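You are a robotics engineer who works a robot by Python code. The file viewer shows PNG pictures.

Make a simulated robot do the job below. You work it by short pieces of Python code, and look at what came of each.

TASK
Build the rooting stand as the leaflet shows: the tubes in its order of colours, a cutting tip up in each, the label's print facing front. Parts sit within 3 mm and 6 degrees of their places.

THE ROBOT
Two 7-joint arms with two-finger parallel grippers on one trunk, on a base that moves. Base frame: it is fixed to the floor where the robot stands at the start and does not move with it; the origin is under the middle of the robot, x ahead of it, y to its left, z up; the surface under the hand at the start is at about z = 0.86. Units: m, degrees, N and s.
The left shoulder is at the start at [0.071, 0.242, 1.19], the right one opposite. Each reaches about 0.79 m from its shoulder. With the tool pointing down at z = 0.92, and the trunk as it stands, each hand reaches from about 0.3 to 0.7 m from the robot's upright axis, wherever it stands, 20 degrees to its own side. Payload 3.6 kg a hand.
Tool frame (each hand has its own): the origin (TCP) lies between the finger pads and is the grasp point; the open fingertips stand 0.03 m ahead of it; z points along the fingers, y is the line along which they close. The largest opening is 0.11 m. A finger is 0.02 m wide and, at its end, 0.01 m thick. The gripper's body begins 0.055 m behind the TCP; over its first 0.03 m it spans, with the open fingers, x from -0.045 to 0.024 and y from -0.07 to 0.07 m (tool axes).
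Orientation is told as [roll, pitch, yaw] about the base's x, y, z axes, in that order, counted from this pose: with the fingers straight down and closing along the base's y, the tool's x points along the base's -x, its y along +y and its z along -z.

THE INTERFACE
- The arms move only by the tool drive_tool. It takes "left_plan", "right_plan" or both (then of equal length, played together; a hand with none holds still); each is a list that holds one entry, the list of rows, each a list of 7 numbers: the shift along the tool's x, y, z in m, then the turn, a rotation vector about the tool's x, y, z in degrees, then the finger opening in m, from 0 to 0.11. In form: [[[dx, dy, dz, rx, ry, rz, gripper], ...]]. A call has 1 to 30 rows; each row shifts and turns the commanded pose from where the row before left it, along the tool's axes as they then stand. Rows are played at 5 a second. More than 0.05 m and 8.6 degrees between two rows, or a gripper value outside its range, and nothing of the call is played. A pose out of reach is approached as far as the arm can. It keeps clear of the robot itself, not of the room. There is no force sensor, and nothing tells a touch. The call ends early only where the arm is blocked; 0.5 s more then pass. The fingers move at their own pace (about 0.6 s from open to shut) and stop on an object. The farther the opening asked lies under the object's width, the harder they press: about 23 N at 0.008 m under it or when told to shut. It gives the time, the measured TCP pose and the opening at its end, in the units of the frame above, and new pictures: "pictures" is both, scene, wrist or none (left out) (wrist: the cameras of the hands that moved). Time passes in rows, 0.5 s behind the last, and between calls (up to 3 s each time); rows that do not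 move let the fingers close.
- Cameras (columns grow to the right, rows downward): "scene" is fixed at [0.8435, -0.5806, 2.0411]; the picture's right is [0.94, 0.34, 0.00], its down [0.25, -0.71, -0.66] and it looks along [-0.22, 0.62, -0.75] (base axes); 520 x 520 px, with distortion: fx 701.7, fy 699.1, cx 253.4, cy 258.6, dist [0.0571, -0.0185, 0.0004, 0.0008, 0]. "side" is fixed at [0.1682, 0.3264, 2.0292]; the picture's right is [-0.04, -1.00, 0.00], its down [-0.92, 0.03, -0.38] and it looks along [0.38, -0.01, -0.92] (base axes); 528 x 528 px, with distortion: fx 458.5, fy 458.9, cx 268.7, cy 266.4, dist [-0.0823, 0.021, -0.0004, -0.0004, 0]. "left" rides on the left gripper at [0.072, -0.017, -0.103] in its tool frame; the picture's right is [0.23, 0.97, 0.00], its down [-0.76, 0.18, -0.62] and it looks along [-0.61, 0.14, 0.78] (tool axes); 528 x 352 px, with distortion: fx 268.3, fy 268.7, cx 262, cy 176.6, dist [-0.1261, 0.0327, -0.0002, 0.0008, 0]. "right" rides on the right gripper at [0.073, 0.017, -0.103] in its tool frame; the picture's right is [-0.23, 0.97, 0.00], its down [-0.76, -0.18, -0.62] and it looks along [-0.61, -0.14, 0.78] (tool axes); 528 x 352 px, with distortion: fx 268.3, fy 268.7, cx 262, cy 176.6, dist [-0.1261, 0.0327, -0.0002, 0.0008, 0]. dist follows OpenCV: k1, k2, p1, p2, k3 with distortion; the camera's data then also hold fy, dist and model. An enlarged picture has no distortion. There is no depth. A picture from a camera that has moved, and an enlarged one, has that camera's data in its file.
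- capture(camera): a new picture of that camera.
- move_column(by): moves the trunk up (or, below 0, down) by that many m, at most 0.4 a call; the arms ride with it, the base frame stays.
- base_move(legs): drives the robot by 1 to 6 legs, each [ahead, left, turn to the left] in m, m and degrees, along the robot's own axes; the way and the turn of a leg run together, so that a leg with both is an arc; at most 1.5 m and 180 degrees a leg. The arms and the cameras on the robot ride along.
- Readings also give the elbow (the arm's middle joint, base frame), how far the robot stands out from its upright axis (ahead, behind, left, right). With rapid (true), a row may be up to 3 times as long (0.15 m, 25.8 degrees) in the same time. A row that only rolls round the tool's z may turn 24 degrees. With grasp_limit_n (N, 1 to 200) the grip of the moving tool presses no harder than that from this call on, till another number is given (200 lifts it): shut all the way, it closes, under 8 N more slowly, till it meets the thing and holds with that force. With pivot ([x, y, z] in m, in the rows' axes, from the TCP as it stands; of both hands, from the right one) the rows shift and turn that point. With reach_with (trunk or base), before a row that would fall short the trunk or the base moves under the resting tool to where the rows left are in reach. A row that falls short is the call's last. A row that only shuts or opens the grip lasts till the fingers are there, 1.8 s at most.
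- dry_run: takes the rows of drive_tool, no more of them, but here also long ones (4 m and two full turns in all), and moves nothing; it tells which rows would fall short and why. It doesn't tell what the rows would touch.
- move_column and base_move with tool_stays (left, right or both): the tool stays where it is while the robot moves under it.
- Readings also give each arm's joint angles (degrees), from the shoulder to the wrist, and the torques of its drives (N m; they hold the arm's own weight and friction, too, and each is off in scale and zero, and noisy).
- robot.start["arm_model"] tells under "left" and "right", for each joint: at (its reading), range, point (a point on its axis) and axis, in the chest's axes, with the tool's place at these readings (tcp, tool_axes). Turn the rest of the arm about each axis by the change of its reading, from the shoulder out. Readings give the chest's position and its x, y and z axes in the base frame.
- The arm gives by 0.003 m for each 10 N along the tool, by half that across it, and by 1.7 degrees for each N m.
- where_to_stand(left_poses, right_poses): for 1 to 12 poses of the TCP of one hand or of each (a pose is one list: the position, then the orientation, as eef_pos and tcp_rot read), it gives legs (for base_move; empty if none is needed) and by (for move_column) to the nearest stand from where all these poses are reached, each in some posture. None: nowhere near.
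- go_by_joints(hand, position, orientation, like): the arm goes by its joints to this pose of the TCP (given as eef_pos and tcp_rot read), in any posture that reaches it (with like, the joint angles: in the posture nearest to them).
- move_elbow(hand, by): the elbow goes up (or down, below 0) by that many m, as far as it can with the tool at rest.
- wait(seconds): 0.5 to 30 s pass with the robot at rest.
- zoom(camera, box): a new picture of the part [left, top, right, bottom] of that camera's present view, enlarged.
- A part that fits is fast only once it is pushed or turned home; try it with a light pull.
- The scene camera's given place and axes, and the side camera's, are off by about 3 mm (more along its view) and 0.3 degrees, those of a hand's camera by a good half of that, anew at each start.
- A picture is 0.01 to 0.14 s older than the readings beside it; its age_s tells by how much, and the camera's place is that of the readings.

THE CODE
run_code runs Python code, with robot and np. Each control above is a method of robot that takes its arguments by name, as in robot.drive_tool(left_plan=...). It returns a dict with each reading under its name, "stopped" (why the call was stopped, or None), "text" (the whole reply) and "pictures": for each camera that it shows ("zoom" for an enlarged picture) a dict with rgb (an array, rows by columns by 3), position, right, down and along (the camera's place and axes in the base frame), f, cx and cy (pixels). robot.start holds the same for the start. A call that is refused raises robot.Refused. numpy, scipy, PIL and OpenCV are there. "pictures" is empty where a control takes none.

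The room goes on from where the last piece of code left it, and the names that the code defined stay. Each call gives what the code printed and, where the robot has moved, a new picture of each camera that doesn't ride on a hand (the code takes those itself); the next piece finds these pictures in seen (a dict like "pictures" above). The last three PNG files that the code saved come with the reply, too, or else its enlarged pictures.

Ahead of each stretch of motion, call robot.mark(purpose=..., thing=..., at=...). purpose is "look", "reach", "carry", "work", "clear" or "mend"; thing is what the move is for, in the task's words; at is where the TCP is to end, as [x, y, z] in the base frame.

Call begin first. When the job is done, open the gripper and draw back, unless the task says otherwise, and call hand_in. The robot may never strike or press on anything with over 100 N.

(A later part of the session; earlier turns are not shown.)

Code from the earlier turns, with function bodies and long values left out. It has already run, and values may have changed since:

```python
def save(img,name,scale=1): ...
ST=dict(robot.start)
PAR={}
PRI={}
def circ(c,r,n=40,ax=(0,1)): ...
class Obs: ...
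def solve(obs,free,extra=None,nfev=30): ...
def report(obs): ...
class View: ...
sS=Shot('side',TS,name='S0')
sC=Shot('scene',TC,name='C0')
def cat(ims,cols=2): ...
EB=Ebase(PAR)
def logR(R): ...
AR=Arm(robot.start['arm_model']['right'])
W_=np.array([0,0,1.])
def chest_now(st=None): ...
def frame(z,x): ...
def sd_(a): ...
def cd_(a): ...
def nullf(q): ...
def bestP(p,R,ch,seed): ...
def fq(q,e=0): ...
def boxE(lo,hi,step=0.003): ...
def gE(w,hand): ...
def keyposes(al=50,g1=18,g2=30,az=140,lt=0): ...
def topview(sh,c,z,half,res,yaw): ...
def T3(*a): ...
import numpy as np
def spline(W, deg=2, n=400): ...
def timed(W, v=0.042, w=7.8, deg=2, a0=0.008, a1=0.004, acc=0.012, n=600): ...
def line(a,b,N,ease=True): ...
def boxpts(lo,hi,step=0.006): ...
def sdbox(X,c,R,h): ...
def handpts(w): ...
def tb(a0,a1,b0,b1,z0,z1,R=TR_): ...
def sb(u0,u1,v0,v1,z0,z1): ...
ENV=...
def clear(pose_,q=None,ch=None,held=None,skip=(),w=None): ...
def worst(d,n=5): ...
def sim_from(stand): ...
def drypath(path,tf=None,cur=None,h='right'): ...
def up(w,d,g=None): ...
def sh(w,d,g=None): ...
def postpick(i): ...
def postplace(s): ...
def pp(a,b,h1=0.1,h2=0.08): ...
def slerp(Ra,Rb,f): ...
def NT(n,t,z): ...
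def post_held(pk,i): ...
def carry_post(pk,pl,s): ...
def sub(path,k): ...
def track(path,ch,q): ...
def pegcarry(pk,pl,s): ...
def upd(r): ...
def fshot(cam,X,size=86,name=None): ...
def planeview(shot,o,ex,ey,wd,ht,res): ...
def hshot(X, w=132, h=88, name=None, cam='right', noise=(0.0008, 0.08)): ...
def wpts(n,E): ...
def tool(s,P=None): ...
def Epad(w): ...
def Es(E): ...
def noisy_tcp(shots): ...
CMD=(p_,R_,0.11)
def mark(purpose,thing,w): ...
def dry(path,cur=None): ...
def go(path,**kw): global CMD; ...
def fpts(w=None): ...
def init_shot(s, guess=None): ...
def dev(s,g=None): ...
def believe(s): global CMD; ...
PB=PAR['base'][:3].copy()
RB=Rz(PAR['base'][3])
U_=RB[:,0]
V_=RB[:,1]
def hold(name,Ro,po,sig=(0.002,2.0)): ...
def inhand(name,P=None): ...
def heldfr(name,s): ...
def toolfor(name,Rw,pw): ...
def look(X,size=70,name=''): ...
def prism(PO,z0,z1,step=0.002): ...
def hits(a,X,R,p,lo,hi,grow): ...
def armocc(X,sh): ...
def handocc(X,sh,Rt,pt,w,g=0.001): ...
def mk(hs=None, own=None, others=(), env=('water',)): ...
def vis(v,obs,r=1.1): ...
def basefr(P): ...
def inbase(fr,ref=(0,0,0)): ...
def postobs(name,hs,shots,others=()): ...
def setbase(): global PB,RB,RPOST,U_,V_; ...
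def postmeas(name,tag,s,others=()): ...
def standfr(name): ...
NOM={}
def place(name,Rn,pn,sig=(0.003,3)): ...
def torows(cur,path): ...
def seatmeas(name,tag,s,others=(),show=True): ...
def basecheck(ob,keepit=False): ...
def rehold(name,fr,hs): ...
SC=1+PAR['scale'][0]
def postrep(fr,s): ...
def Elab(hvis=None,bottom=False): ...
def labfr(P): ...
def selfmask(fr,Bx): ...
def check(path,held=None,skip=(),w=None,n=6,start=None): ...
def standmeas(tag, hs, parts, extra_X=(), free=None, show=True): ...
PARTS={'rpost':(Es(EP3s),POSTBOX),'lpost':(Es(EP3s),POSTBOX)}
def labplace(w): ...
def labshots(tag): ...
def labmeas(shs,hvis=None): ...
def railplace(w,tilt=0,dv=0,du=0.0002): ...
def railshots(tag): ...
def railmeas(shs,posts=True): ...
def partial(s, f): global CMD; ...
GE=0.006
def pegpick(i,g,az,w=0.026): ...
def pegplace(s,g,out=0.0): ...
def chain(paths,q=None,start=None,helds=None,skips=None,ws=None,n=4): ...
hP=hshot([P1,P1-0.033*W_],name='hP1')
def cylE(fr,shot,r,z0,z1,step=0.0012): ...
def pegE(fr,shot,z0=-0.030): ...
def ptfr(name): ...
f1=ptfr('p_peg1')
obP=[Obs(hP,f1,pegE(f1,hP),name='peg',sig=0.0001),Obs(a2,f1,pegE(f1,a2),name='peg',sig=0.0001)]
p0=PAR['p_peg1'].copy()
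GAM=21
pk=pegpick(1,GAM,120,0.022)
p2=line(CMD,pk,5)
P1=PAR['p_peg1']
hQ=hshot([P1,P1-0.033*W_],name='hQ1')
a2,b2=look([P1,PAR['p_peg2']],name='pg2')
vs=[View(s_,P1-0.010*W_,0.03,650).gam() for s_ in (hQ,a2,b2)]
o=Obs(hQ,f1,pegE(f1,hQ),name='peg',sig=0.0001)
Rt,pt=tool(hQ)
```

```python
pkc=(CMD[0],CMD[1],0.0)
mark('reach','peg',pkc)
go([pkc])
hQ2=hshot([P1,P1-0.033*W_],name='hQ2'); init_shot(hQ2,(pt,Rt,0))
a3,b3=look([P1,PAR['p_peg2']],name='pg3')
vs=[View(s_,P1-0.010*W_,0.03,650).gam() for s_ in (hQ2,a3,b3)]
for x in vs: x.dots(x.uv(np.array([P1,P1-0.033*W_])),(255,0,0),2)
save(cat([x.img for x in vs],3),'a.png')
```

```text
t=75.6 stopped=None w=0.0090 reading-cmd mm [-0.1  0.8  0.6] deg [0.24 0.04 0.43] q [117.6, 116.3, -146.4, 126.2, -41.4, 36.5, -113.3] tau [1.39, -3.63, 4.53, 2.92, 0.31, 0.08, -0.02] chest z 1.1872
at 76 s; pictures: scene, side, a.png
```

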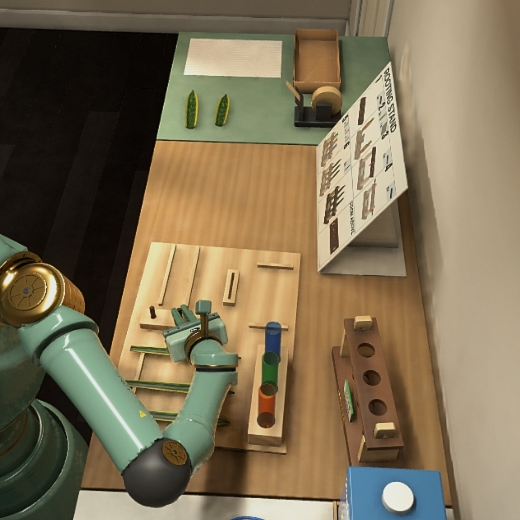

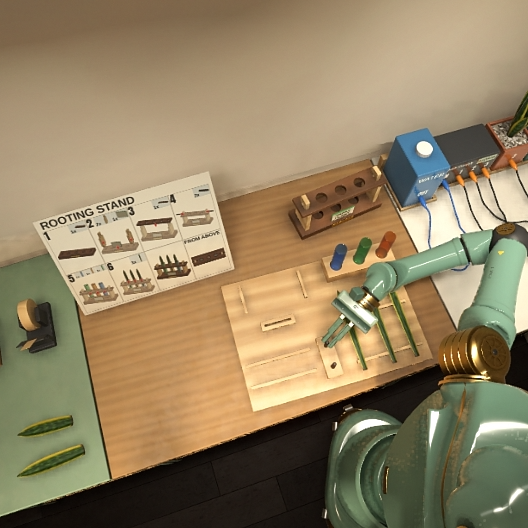

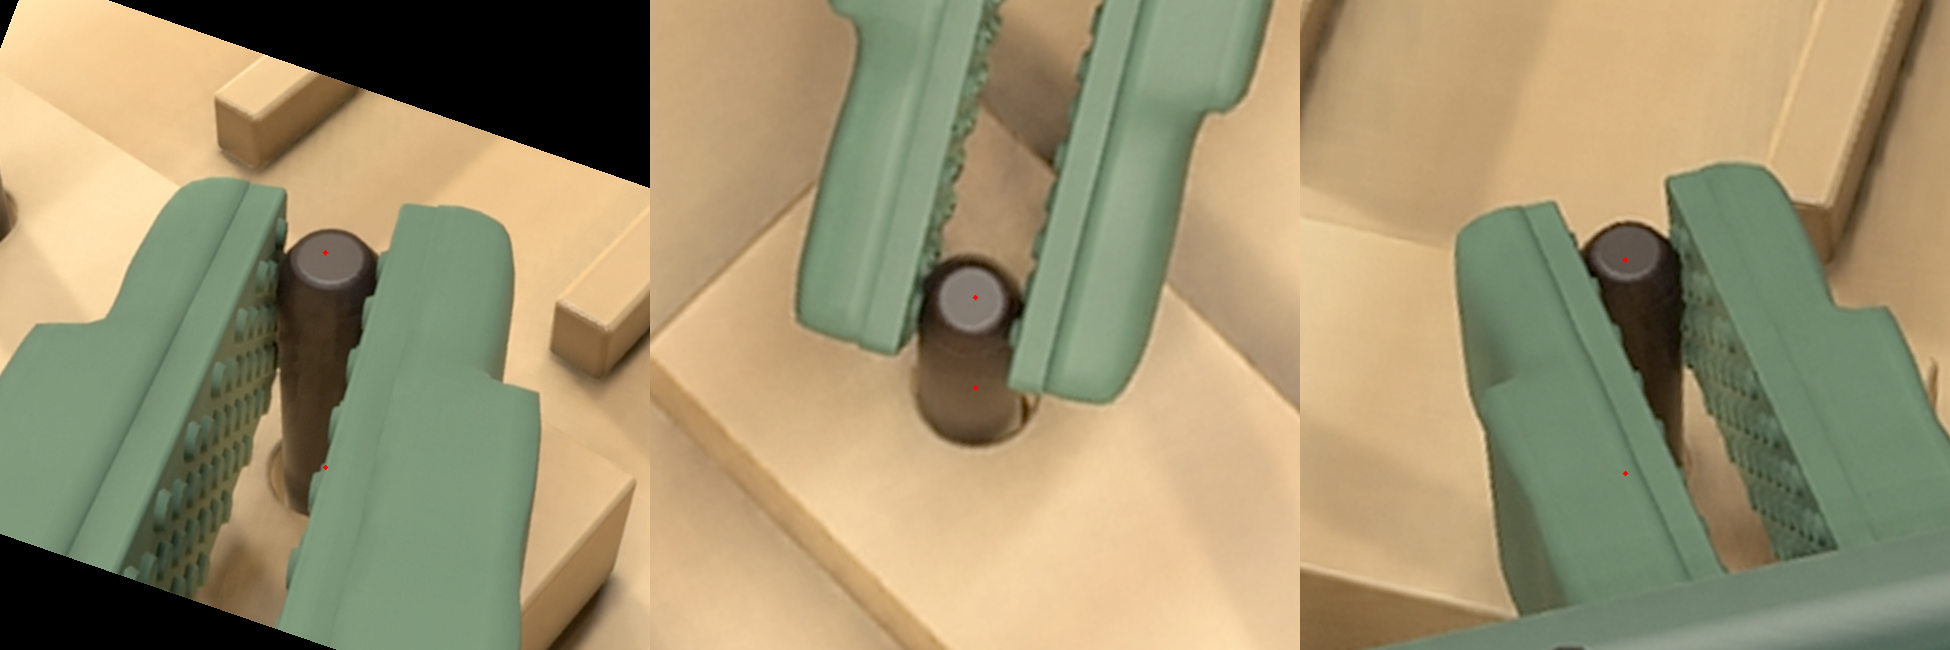

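```python
Rpg=frame(W_,Rt[:,2]); po=Rt.T@(P1-pt); po[1]=-0.0004
Ro=Rt.T@Rpg; 
hold('hg1',Ro,po,sig=(0.001,1.5)); print(po,Ro.round(3))
ENV.pop('peg1',None)
def pegpts(name):
    Ro,po=inhand(name); X=np.vstack([circ([0,0,z],0.005,12)[:,:3] for z in np.arange(-0.048,-0.001,0.004)]); return X@Ro.T+po
def pegto(name,s,out=0.0,dz=0.0,tilt=0.0):
    Rp_,pp_=standfr('lpost' if s>0 else 'rpost')(PAR)
    c=holec(s); ax=s*V_*cd_(tilt)+W_*sd_(tilt)
    return toolfor(name,frame(ax,-W_),c+(0.025+out)*ax+dz*W_)+(0.0,)
print(NOM['lpost'],NOM['rpost'])
def holec(s):
    n='lpost' if s>0 else 'rpost'; R,p=standfr(n)(PAR); Rn,pn=NOM[n]
    return p+R@(Rn.T@(np.array([0,s*0.108,0.098])*SC-pn))
print((holec(1)-PB)@RB,(holec(-1)-PB)@RB, SC)
pl=pegto('hg1',1,0.040,0.004)
W=[pkc,up(pkc,0.04),up(pkc,0.10),(pkc[0]+np.array([0.10,0.06,0.16]),slerp(pkc[1],pl[1],0.4),0.0),sh(pl,[-0.03,0.01,0.075]),pl]
p3=timed(W); check(p3,held=pegpts('hg1'),w=0.01); print(dry(p3))
Q=track(p3,chest_now(),np.radians(ST['right_joint angles'])); ch=chest_now()
for (q,e),w in list(zip(Q,p3))[::2]+[(Q[-1],p3[-1])]: print(w[0].round(3),fq(q),'wrist',(w[0]-0.188*w[1][:,2]).round(3),'elbow',(ch[0]+AR.fk(q)[2]@ch[1].T)[3].round(3))
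```

```text
[ 0.0065 -0.0004  0.0241] [[ 0.353  0.002  0.935]
 [ 0.001 -1.     0.002]
 [ 0.935 -0.    -0.353]]
(array([[0., 1., 0.],
       [0., 0., 1.],
       [1., 0., 0.]]), array([0.    , 0.1077, 0.    ])) (array([[0., 1., 0.],
       [0., 0., 1.],
       [1., 0., 0.]]), array([ 0.    , -0.1077,  0.    ]))
[-0.0006  0.108   0.0982] [-0.0004 -0.1077  0.0982] 0.9972839438676184
rows 20 | clear: held/pegblock -7@0, held/srail 5@19, held/tray 7@0, held/lpostt 11@19, held/table 13@0, held/lpost 19@19
   joints: min margin 7 (J3, row 0), max err 0.0000, end [ 110   57 -113   49 -133  123  -87] m=30
every row is in reach
[0.442 0.15  0.93 ] [ 110  114 -140  128  -35   35 -116] m=7 wrist [0.563 0.023 0.997] elbow [ 0.589 -0.229  1.14 ]
[0.442 0.15  0.969] [  96  114 -123  132  -31   34 -114] m=11 wrist [0.563 0.023 1.037] elbow [ 0.591 -0.233  1.173]
[0.46  0.161 1.027] [ 80 116 -94 136 -38  37 -93] m=8 wrist [0.574 0.038 1.113] elbow [ 0.589 -0.233  1.218]
[0.502 0.186 1.056] [ 64 113 -65 129 -57  48 -66] m=14 wrist [0.595 0.082 1.183] elbow [ 0.6   -0.201  1.251]
[0.549 0.209 1.073] [ 52 105 -43 118 -78  72 -54] m=25 wrist [0.616 0.133 1.231] elbow [ 0.619 -0.157  1.244]
[0.598 0.23  1.081] [  46   85  -19  105 -117  116  -62] m=39 wrist [0.638 0.189 1.26 ] elbow [ 0.636 -0.086  1.17 ]
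[0.649 0.248 1.083] [  85   75  -56   88 -146  142  -81] m=18 wrist [0.662 0.247 1.271] elbow [ 0.634 -0.024  1.175]
[0.701 0.264 1.072] [ 111   66  -95   70 -147  140  -88] m=17 wrist [0.69  0.3   1.256] elbow [0.622 0.022 1.216]
[0.741 0.269 1.041] [ 113   59 -110   55 -139  130  -88] m=24 wrist [0.717 0.327 1.218] elbow [0.607 0.059 1.222]
[0.756 0.267 1.016] [ 110   57 -113   50 -134  124  -87] m=29 wrist [0.73  0.329 1.192] elbow [0.604 0.07  1.214]
[0.758 0.267 1.011] [ 110   57 -113   49 -133  123  -87] m=30 wrist [0.732 0.328 1.187] elbow [0.603 0.071 1.212]
at 76 s; pictures: scene, side
```

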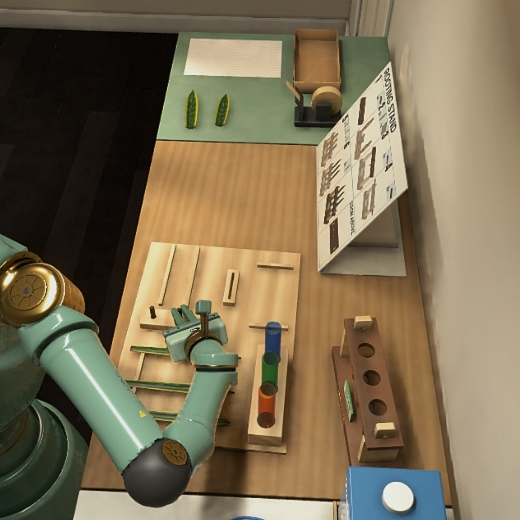

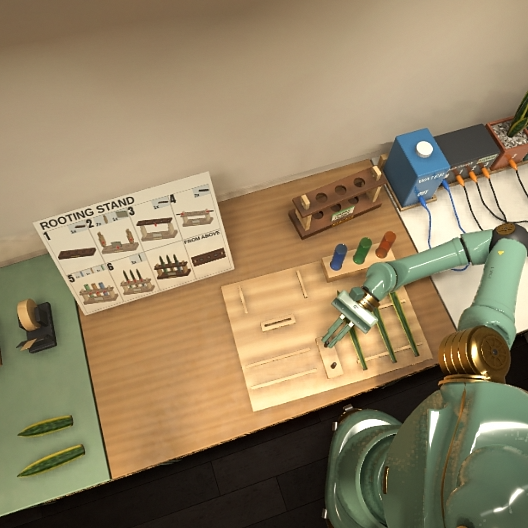

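```python
l0=[up(pkc,d) for d in (0.004,0.011,0.021)]
W=[l0[-1],up(pkc,0.05),up(pkc,0.10),(pkc[0]+np.array([0.10,0.06,0.15]),slerp(pkc[1],pl[1],0.4),0.0),sh(pl,[-0.03,0.015,0.07]),pl]
p3=l0+timed(W,a0=0.016); check(p3,held=pegpts('hg1'),w=0.01,skip=('pegblock','tray','table'))
mark('carry','peg',pl)
go(p3); print(ST['right_elbow'])
def standpts(s): return [PB+s*v*V_+u*U_+w*W_ for v in (0.06,0.10,0.13,0.16) for u in (-0.035,0,0.035) for w in (0.0,0.092,0.12)]
hA=hshot(standpts(1),name='hA1'); init_shot(hA)
c0=holec(1)+0.02*V_
aA,bA=look([c0,c0+0.04*V_,c0-0.04*V_,c0-0.09*W_],name='A1')
vs=[View(s_,c0,0.05,650).gam() for s_ in (hA,aA,bA)]
for x in vs: x.dots(x.uv(pegpts('hg1')@CMD[1].T+CMD[0]),(255,0,0),0.8)
save(cat([x.img for x in vs],3),'a.png')
```

```text
rows 22 | clear: held/srail 5@21, held/lpostt 11@21, held/lpost 19@21, small/leaf1 21@0, wrist/green 23@0, arm/green 25@1
   joints: min margin 5 (J3, row 0), max err 0.0000, end [-55 132  25  49 -93 103 -80] m=10
t=80.4 stopped=None w=0.0090 reading-cmd mm [-0.5  2.1 -3.7] deg [0.16 0.12 0.04] q [103.3, 57.4, -101.3, 49.0, -142.2, 126.5, -89.1] tau [13.31, -1.63, 5.02, -0.89, -0.29, -0.24, -0.04] chest z 1.1917
[0.606, 0.0699, 1.2007]
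at 80 s; pictures: scene, side, a.png
```

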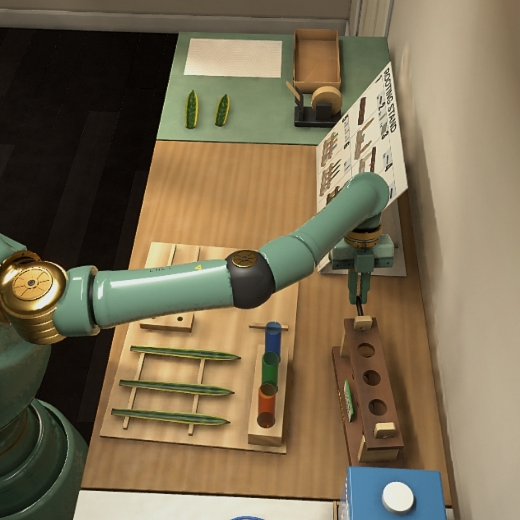

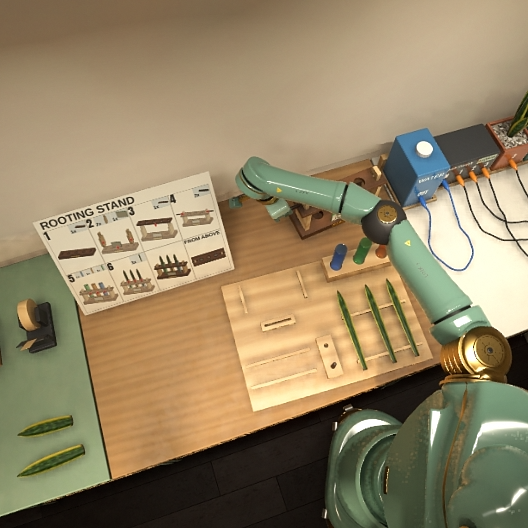

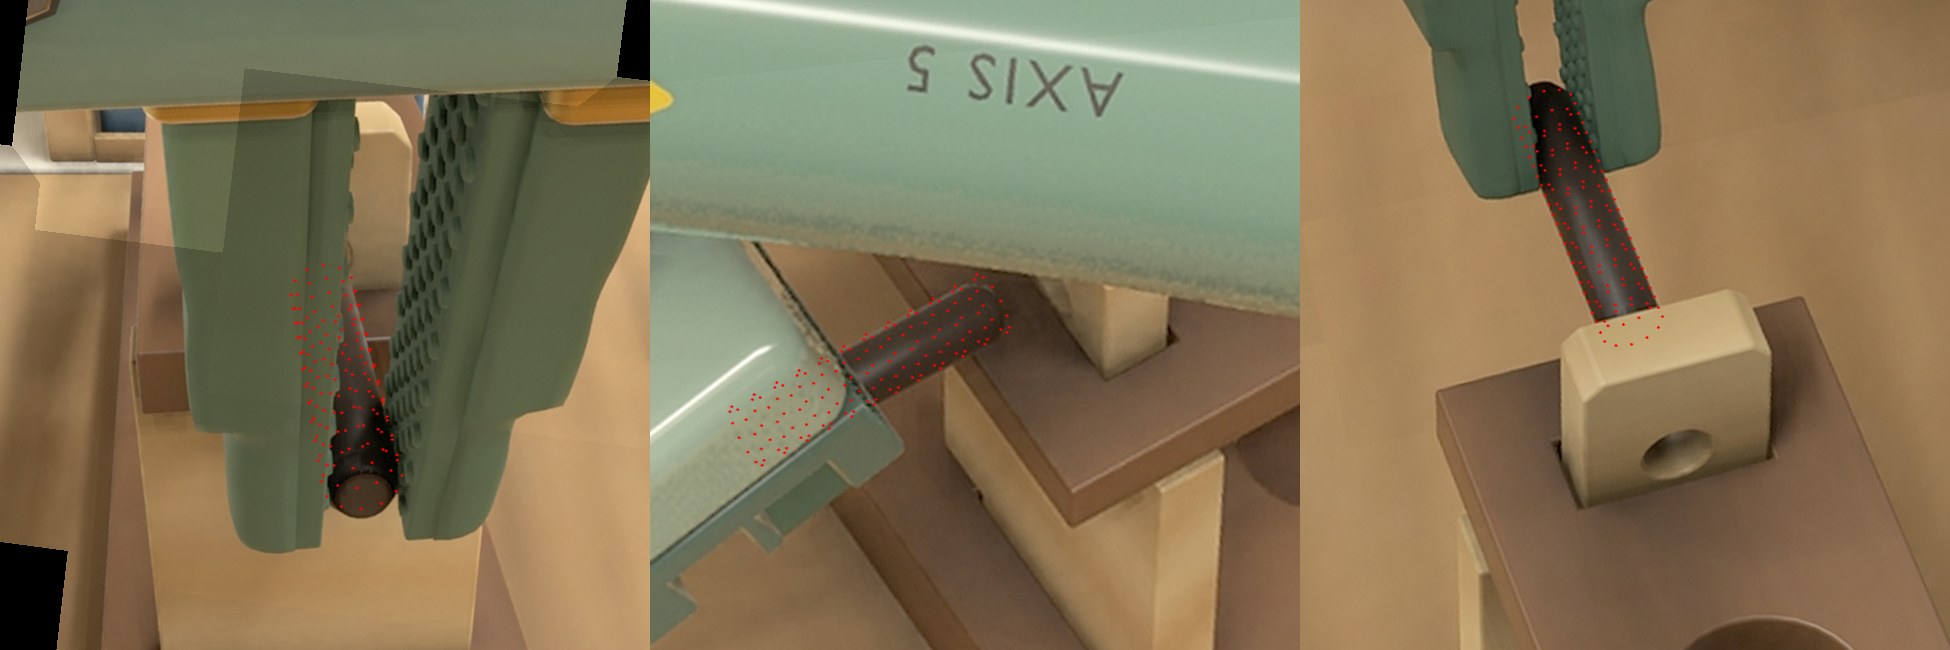

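```python
def standobs(shots,hs,parts=PARTS,withbase=True,extra_others=()):
    frs={n:standfr(n) for n in parts}; ob=[]
    for s_ in shots:
        for n,(E,Bx) in parts.items(): ob.append(Obs(s_,frs[n],E,name=n,mask=mk(hs,(frs[n],Bx),[(frs[m],parts[m][1]) for m in parts if m!=n]+list(extra_others))))
        if withbase: ob.append(Obs(s_,basefr,Es(EB),name='base',mask=mk(hs,None,[(frs[m],parts[m][1]) for m in parts]+list(extra_others))))
    return ob
PEGBOX=[([-.005,-.005,-.05],[.005,.005,0])]
def pegmeas(name,s,hs,fixed,show=True,inh=True):
    fr=heldfr(name,hs); oth=[(standfr(n),PARTS[n][1]) for n in PARTS]
    obS=standobs([hs],hs,extra_others=[(fr,PEGBOX)])
    for r_ in (0.003,0.0015,0.0007):
        for o in obS: o.search(r_,thr=1.5)
        solve(obS,[hs.key],noisy_tcp([hs]))
    print(dev(hs))
    for r_ in (0.0015,0.0008,0.0005):
        obG=[]
        for s_ in [hs]+list(fixed):
            E=cylE(fr,s_,0.005,-0.047,-0.003)
            if s_ is hs: E=np.vstack([E,circ([0,0,0],0.003,20)])
            obG.append(Obs(s_,fr,E,name='peg',sig=0.00015,mask=mk(hs,None,oth)))
        for o in obG+obS: o.search(r_,thr=1.5)
        solve(obG+obS,[hs.key]+([name] if inh else []),noisy_tcp([hs]))
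    report(obS+obG); print(dev(hs),'| in hand',(PAR[name][:3]*1e3).round(2),np.degrees(PAR[name][3:]).round(2))
    R,p=fr(PAR); c=holec(s); tip=p-0.05*R[:,2]
    print('held end - hole (uvw)',((p-c)@RB*1e3).round(2),'free end',((tip-c)@RB*1e3).round(2),'axis deg u,w',np.degrees(R[:,2]@U_).round(2),np.degrees(R[2,2]).round(2))
    if show: save(cat([vis(View(s_,c+s*0.02*V_,0.055,650).gam(),obS+obG,0.8).img for s_ in [hs]+list(fixed)],3),'a.png')
    return obS,obG
obS,obG=pegmeas('hg1',1,hA,(aA,bA))
```

```text
true-cmd mm [ 0.29  0.42 -3.32] deg [ 0.23  0.07 -0.04]
hA1       lpost      n= 57 med|e|=0.07 in=0.96
hA1       srail      n= 21 med|e|=0.18 in=1.00
hA1       base       n= 89 med|e|=0.04 in=1.00
hA1       peg        n= 40 med|e|=0.02 in=0.85
CA1       peg        n= 53 med|e|=0.09 in=0.98
true-cmd mm [ 0.3   0.4  -3.34] deg [ 0.22  0.07 -0.04] | in hand [-0.13  0.07 -0.12] [-0.18  0.49 -0.44]
held end - hole (uvw) [ 0.48 65.32  0.84] free end [ 0.86 15.33  0.21] axis deg u,w -0.43 0.72
at 80 s; pictures: a.png
```

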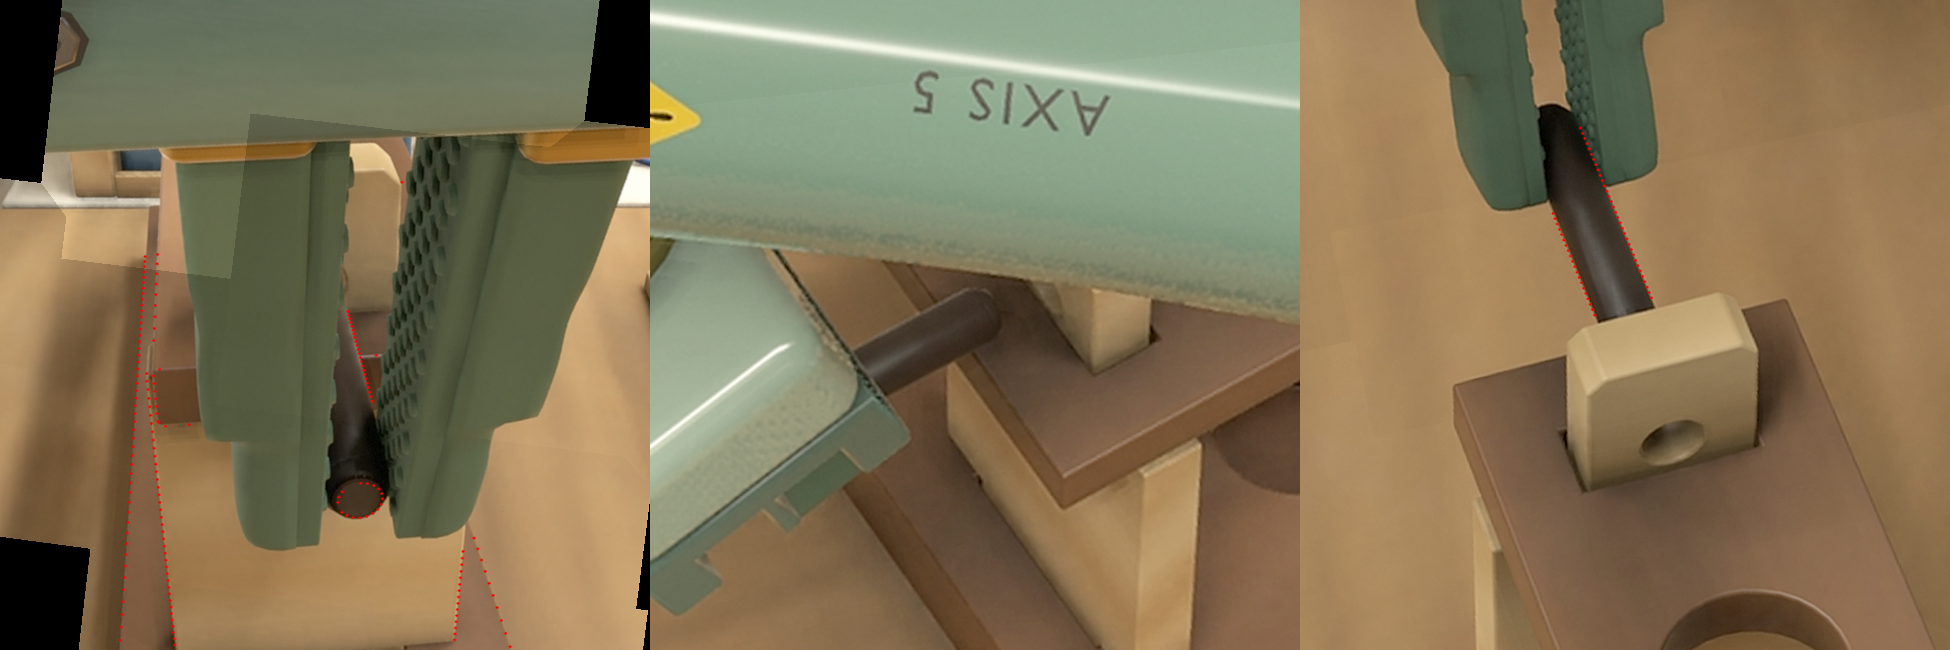

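```python
fr=heldfr('hg1',hA)
for r_ in (0.001,0.0006):
    oS=Obs(aA,fr,cylE(fr,aA,0.005,-0.047,-0.025),name='peg',sig=0.00015); oS.search(r_,thr=1.0)
    solve(obG+obS+[oS],[hA.key,'hg1'],noisy_tcp([hA]))
report([oS]+obG); print(dev(hA),(PAR['hg1'][:3]*1e3).round(2),np.degrees(PAR['hg1'][3:]).round(2))
def pegrel(name,s,hs):
    R,p=heldfr(name,hs)(PAR); c=holec(s); tip=p-0.05*R[:,2]
    print('held end - hole (uvw)',((p-c)@RB*1e3).round(2),'free end',((tip-c)@RB*1e3).round(2),'axis deg u,w',np.degrees(R[:,2]@U_).round(2),np.degrees(R[2,2]).round(2))
pegrel('hg1',1,hA)
v=View(aA,holec(1)+0.02*V_,0.03,800).gam(); vis(v,[oS]); v.model(fr,np.vstack([circ([0,0,-0.05],0.003,20),circ([0,0,-0.048],0.005,30)]),(0,255,0),0.8); v.model(standfr('lpost'),PARTS['lpost'][0](PAR) if callable(PARTS['lpost'][0]) else PARTS['lpost'][0],(0,0,255),0.8)
save(v.img,'a.png')
```

```text
SA1       peg        n= 38 med|e|=0.39 in=0.50
hA1       peg        n= 40 med|e|=0.05 in=0.90
CA1       peg        n= 53 med|e|=0.11 in=0.98
true-cmd mm [ 0.25  0.43 -3.25] deg [ 0.24  0.06 -0.04] [-0.01  0.06 -0.53] [-0.19  0.99 -0.48]
held end - hole (uvw) [ 0.43 65.68  1.33] free end [ 0.85 15.69  0.25] axis deg u,w -0.47 1.23
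at 80 s; pictures: a.png
```

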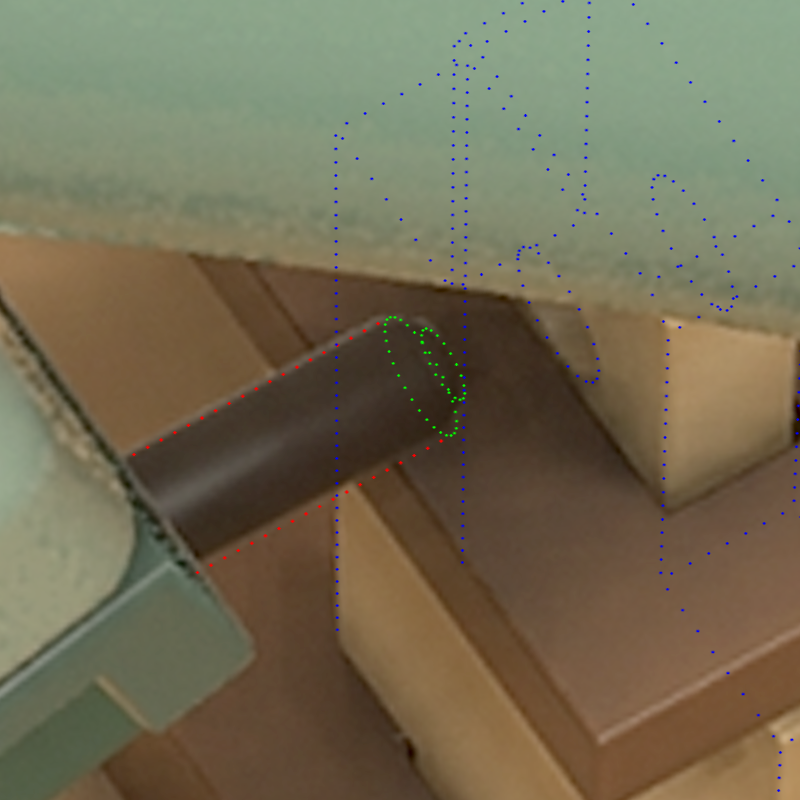

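```python
PAR['hg1'][:]=0
for r_ in (0.0012,0.0008,0.0005):
    E=cylE(fr,aA,0.005,-0.047,-0.025); R,p=fr(PAR); lo_=((E[:,:3]@R.T)-np.outer(E[:,2],R[:,2]))[:,2]<0
    oS=Obs(aA,fr,E[lo_],name='peg',sig=0.0001); oS.search(r_,thr=1.0)
    for o in obG: o.search(r_,thr=1.5)
    solve(obG+obS+[oS],[hA.key,'hg1'],noisy_tcp([hA]))
report([oS]+obG); print(dev(hA),(PAR['hg1'][:3]*1e3).round(2),np.degrees(PAR['hg1'][3:]).round(2))
pegrel('hg1',1,hA)
ims=[]
for s_ in (aA,bA,hA):
    v=View(s_,holec(1)+0.038*V_,0.03,660).gam(0.55); v.model(fr,np.vstack([cylE(fr,s_,0.005,-0.048,-0.002,0.003),circ([0,0,-0.05],0.003,12),circ([0,0,0],0.003,12)]),(0,255,0),0.8); ims.append(v.img)
save(cat(ims,3),'a.png')
```

```text
SA1       peg        n= 19 med|e|=0.16 in=1.00
hA1       peg        n= 42 med|e|=0.05 in=0.88
CA1       peg        n= 54 med|e|=0.21 in=0.83
true-cmd mm [ 0.12  0.48 -3.07] deg [ 0.27  0.02 -0.04] [-0.06  0.07 -0.14] [-0.24 -1.13 -0.76]
held end - hole (uvw) [ 0.33 65.38  0.98] free end [ 0.99 15.39  1.75] axis deg u,w -0.75 -0.88
at 80 s; pictures: a.png
```

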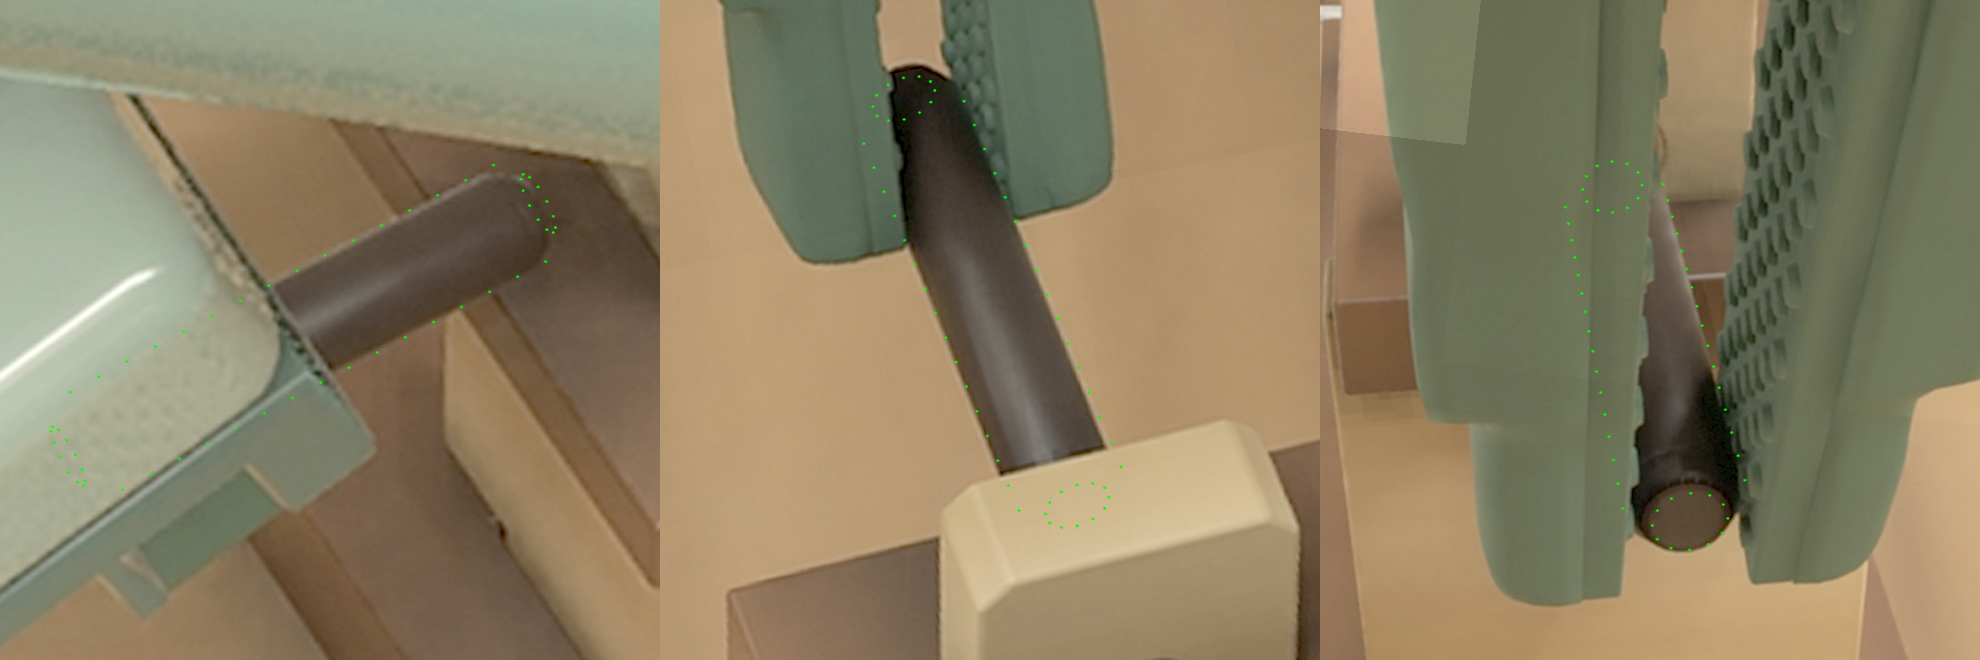

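```python
PAR['hg1'][4]=np.radians(-0.3); PAR['hg1'][5]=np.radians(-0.6); pegrel('hg1',1,hA)
believe(hA)
t1=pegto('hg1',1,0.027,0.0004,0.3)
print((t1[0]-CMD[0])@RB*1e3,np.degrees(logR(t1[1]@CMD[1].T))@RB)
m1=(CMD[0]+0.4*((t1[0]-CMD[0])@V_)*V_+0.8*(t1[0]-CMD[0]-((t1[0]-CMD[0])@V_)*V_),slerp(CMD[1],t1[1],0.8),0.0)
p4=line(CMD,m1,2,False)+line(m1,t1,3,False)
mark('carry','peg',pegto('hg1',1,0.001))
go(p4)
hB=hshot(standpts(1),name='hB1'); init_shot(hB)
aB,bB=look([c0,c0+0.04*V_,c0-0.04*V_,c0-0.09*W_],name='B1')
obS,obG=pegmeas('hg1',1,hB,(aB,bB),inh=False)
```

```text
held end - hole (uvw) [ 0.35 65.47  1.05] free end [ 0.88 15.47  1.09] axis deg u,w -0.61 -0.05
[ -0.2824 -13.6263  -0.364 ] [ 0.3463  0.1031 -0.6055]
t=81.6 stopped=None w=0.0090 reading-cmd mm [0.7 0.9 0.2] deg [-0.39 -0.13  0.28] q [103.8, 60.0, -101.6, 51.8, -142.5, 126.6, -88.6] tau [13.38, -1.29, 5.03, -1.35, -0.4, -0.09, -0.01] chest z 1.1917
true-cmd mm [-0.15 -0.22  0.39] deg [-0.28 -0.31  0.3 ]
hB1       lpost      n= 75 med|e|=0.10 in=0.96
hB1       srail      n= 22 med|e|=0.34 in=0.64
hB1       base       n= 93 med|e|=0.03 in=0.99
hB1       peg        n= 38 med|e|=0.03 in=0.89
CB1       peg        n= 31 med|e|=0.12 in=1.00
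true-cmd mm [0.13 0.21 0.82] deg [-0.34 -0.15  0.25] | in hand [-0.06  0.07 -0.14] [-0.24 -0.3  -0.6 ]
held end - hole (uvw) [ 0.22 51.98  1.51] free end [0.44 1.98 1.57] axis deg u,w -0.25 -0.07
at 82 s; pictures: scene, side, a.png
```

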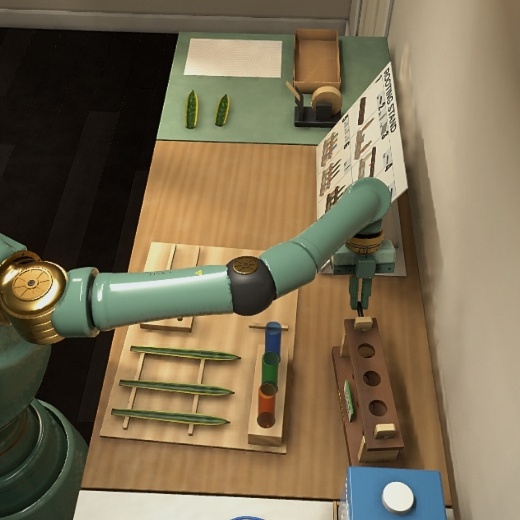

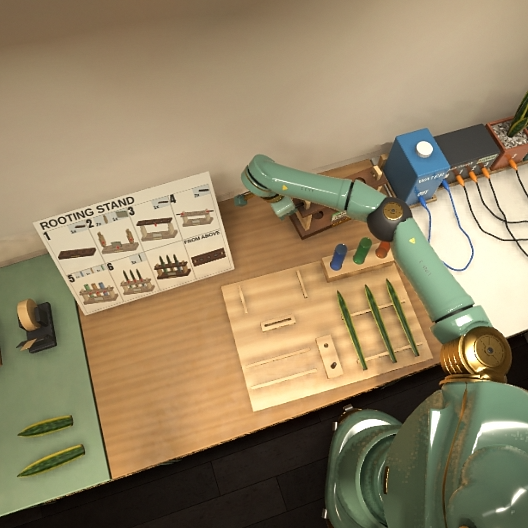

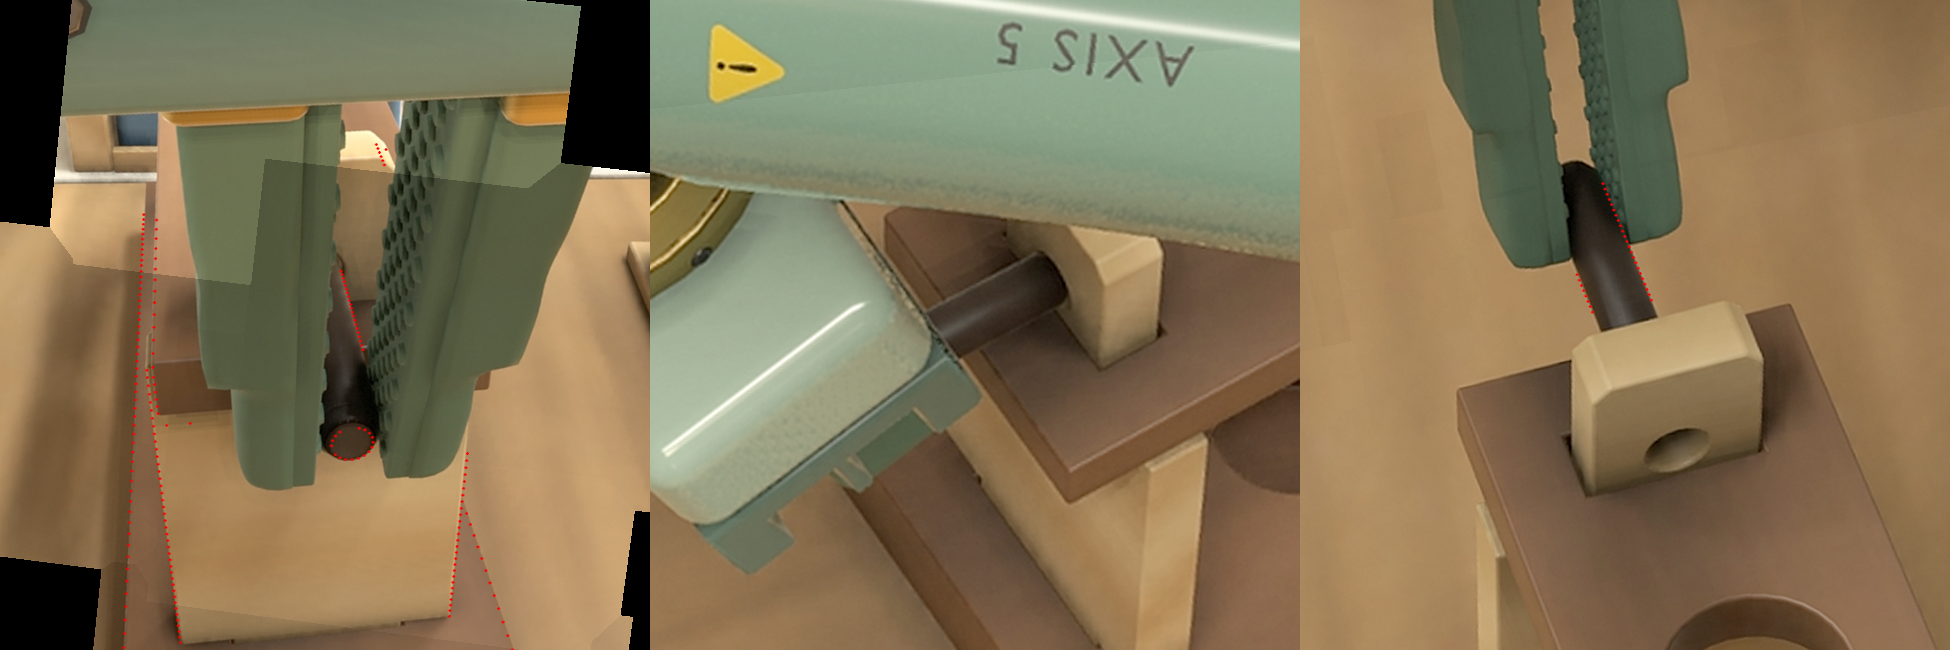

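```python
SAVE={n:PAR[n].copy() for n in list(PARTS)+['base']}
a,b,ob=standmeas('B1b',hB,PARTS)
print((holec(1)-PB)@RB*1e3)
obS,obG=pegmeas('hg1',1,hB,(aB,bB),inh=False,show=False)
```

```text
plate shift uvw mm [-0.    0.01  0.07] yaw 0.07
SB1b      rpost      n=145 med|e|=0.10 in=0.81
SB1b      lpost      n= 73 med|e|=0.03 in=1.00
SB1b      srail      n=108 med|e|=0.15 in=0.84
SB1b      base       n= 42 med|e|=0.09 in=0.95
CB1b      rpost      n=228 med|e|=0.10 in=0.93
CB1b      lpost      n=208 med|e|=0.09 in=0.93
CB1b      slabel     n=103 med|e|=0.05 in=0.98
CB1b      srail      n=408 med|e|=0.19 in=0.89
CB1b      base       n=159 med|e|=0.14 in=0.84
rpost [-0.33  0.33  0.57] [ 1.16 -0.11  0.25]
lpost [0.08 0.71 0.4 ] [ 1.19 -0.15  0.01]
slabel [ 0.12 -0.22  0.02] [ 0.33 -0.17  0.08]
srail [-0.86 -1.72  0.51] [ 0.02  0.56 -0.14]
[ -0.1837 106.381   98.114 ]
true-cmd mm [ 0.23 -0.15  0.09] deg [-0.38 -0.18  0.3 ]
hB1       lpost      n= 77 med|e|=0.08 in=0.95
hB1       srail      n= 24 med|e|=0.14 in=1.00
hB1       base       n= 93 med|e|=0.06 in=0.99
hB1       peg        n= 39 med|e|=0.03 in=0.90
CB1       peg        n= 33 med|e|=0.12 in=1.00
true-cmd mm [0.36 0.04 0.33] deg [-0.4  -0.12  0.27] | in hand [-0.06  0.07 -0.14] [-0.24 -0.3  -0.6 ]
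held end - hole (uvw) [ 0.17 53.28  1.  ] free end [0.34 3.28 1.1 ] axis deg u,w -0.2 -0.12
at 82 s; pictures: a.png
```

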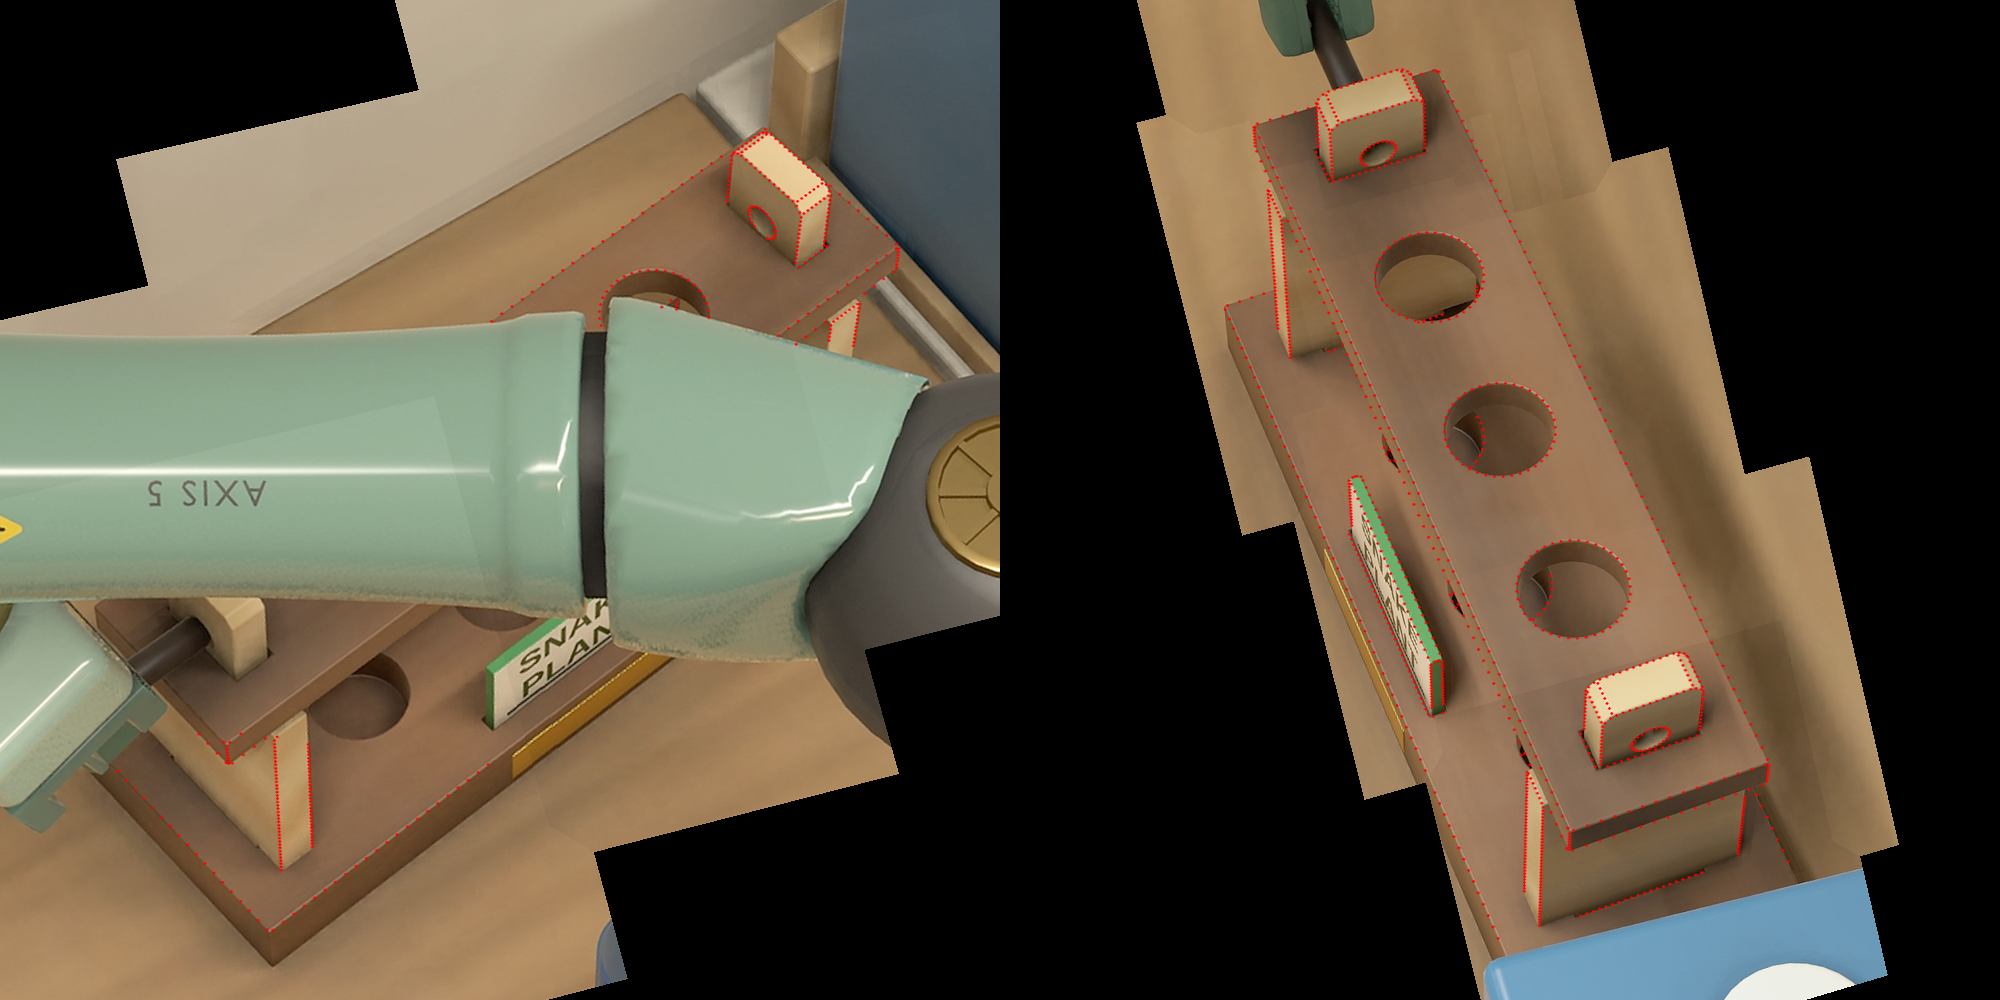

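```python
believe(hB)
for n in PARTS: PAR[n]=SAVE[n].copy()
t2=pegto('hg1',1,0.010,0.0,0.2)
d=t2[0]-CMD[0]; print(d@RB*1e3,np.degrees(logR(t2[1]@CMD[1].T))@RB)
dv=(d@V_)*V_; Rm_=slerp(CMD[1],t2[1],0.7); t2=(t2[0],Rm_,0.0)
p5=[(CMD[0]+f*dv+g*(d-dv),slerp(CMD[1],Rm_,min(1,2*g)),0.0) for f,g in ((0.0,0.7),(0.08,1),(0.25,1),(0.5,1),(0.75,1),(0.93,1),(1,1))]
mark('carry','peg',pegto('hg1',1,0.001))
go(p5)
hC=hshot(standpts(1),name='hC1'); init_shot(hC)
aC,bC=look([c0,c0+0.04*V_,c0-0.04*V_,c0-0.09*W_],name='C1')
a,b,ob=standmeas('C1b',hC,PARTS,show=False); print((holec(1)-PB)@RB*1e3)
obS,obG=pegmeas('hg1',1,hC,(aC,bC),inh=False)
```

```text
[ -0.5512 -16.8422  -0.8093] [ 0.3153 -0.0427 -0.1986]
t=83.3 stopped=None w=0.0090 reading-cmd mm [-1.   0.5 -0.6] deg [ 0.57  0.15 -0.21] q [104.3, 63.6, -101.4, 55.5, -142.5, 126.4, -87.9] tau [12.67, -1.07, 4.81, -0.75, -0.51, 0.08, 0.0] chest z 1.1917
plate shift uvw mm [-0.19 -0.16  0.06] yaw 0.115
SC1b      rpost      n= 84 med|e|=0.27 in=0.63
SC1b      lpost      n= 41 med|e|=0.42 in=0.49
SC1b      slabel     n=  9 med|e|=0.03 in=1.00
SC1b      srail      n= 65 med|e|=0.16 in=0.82
SC1b      base       n= 91 med|e|=0.17 in=0.90
CC1b      rpost      n=124 med|e|=0.37 in=0.56
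CC1b      lpost      n=137 med|e|=0.41 in=0.49
CC1b      slabel     n=103 med|e|=0.05 in=0.98
CC1b      srail      n=263 med|e|=0.09 in=0.71
CC1b      base       n=151 med|e|=0.16 in=0.79
rpost [0.9  0.44 0.58] [-0.25 -0.01  0.49]
lpost [ 0.3  -0.65  0.43] [-1.09  0.15  0.92]
slabel [-0.01 -0.51  0.5 ] [ 0.31 -0.14  0.05]
srail [-0.9  -0.55  0.45] [ 0.03  0.41 -0.02]
[  0.5343 108.9133  98.142 ]
true-cmd mm [-0.51 -0.72  0.47] deg [ 0.51  0.12 -0.2 ]
hC1       lpost      n= 45 med|e|=0.43 in=0.44
hC1       srail      n= 25 med|e|=0.10 in=0.96
hC1       base       n=114 med|e|=0.07 in=0.94
hC1       peg        n= 24 med|e|=0.19 in=0.79
CC1       peg        n=  8 med|e|=0.23 in=0.88
true-cmd mm [-0.4  -0.61  0.62] deg [ 0.5   0.15 -0.24] | in hand [-0.06  0.07 -0.14] [-0.24 -0.3  -0.6 ]
held end - hole (uvw) [-1.21 33.99  0.7 ] free end [ -1.46 -16.01   0.15] axis deg u,w 0.29 0.63
at 83 s; pictures: scene, side, a.png
```

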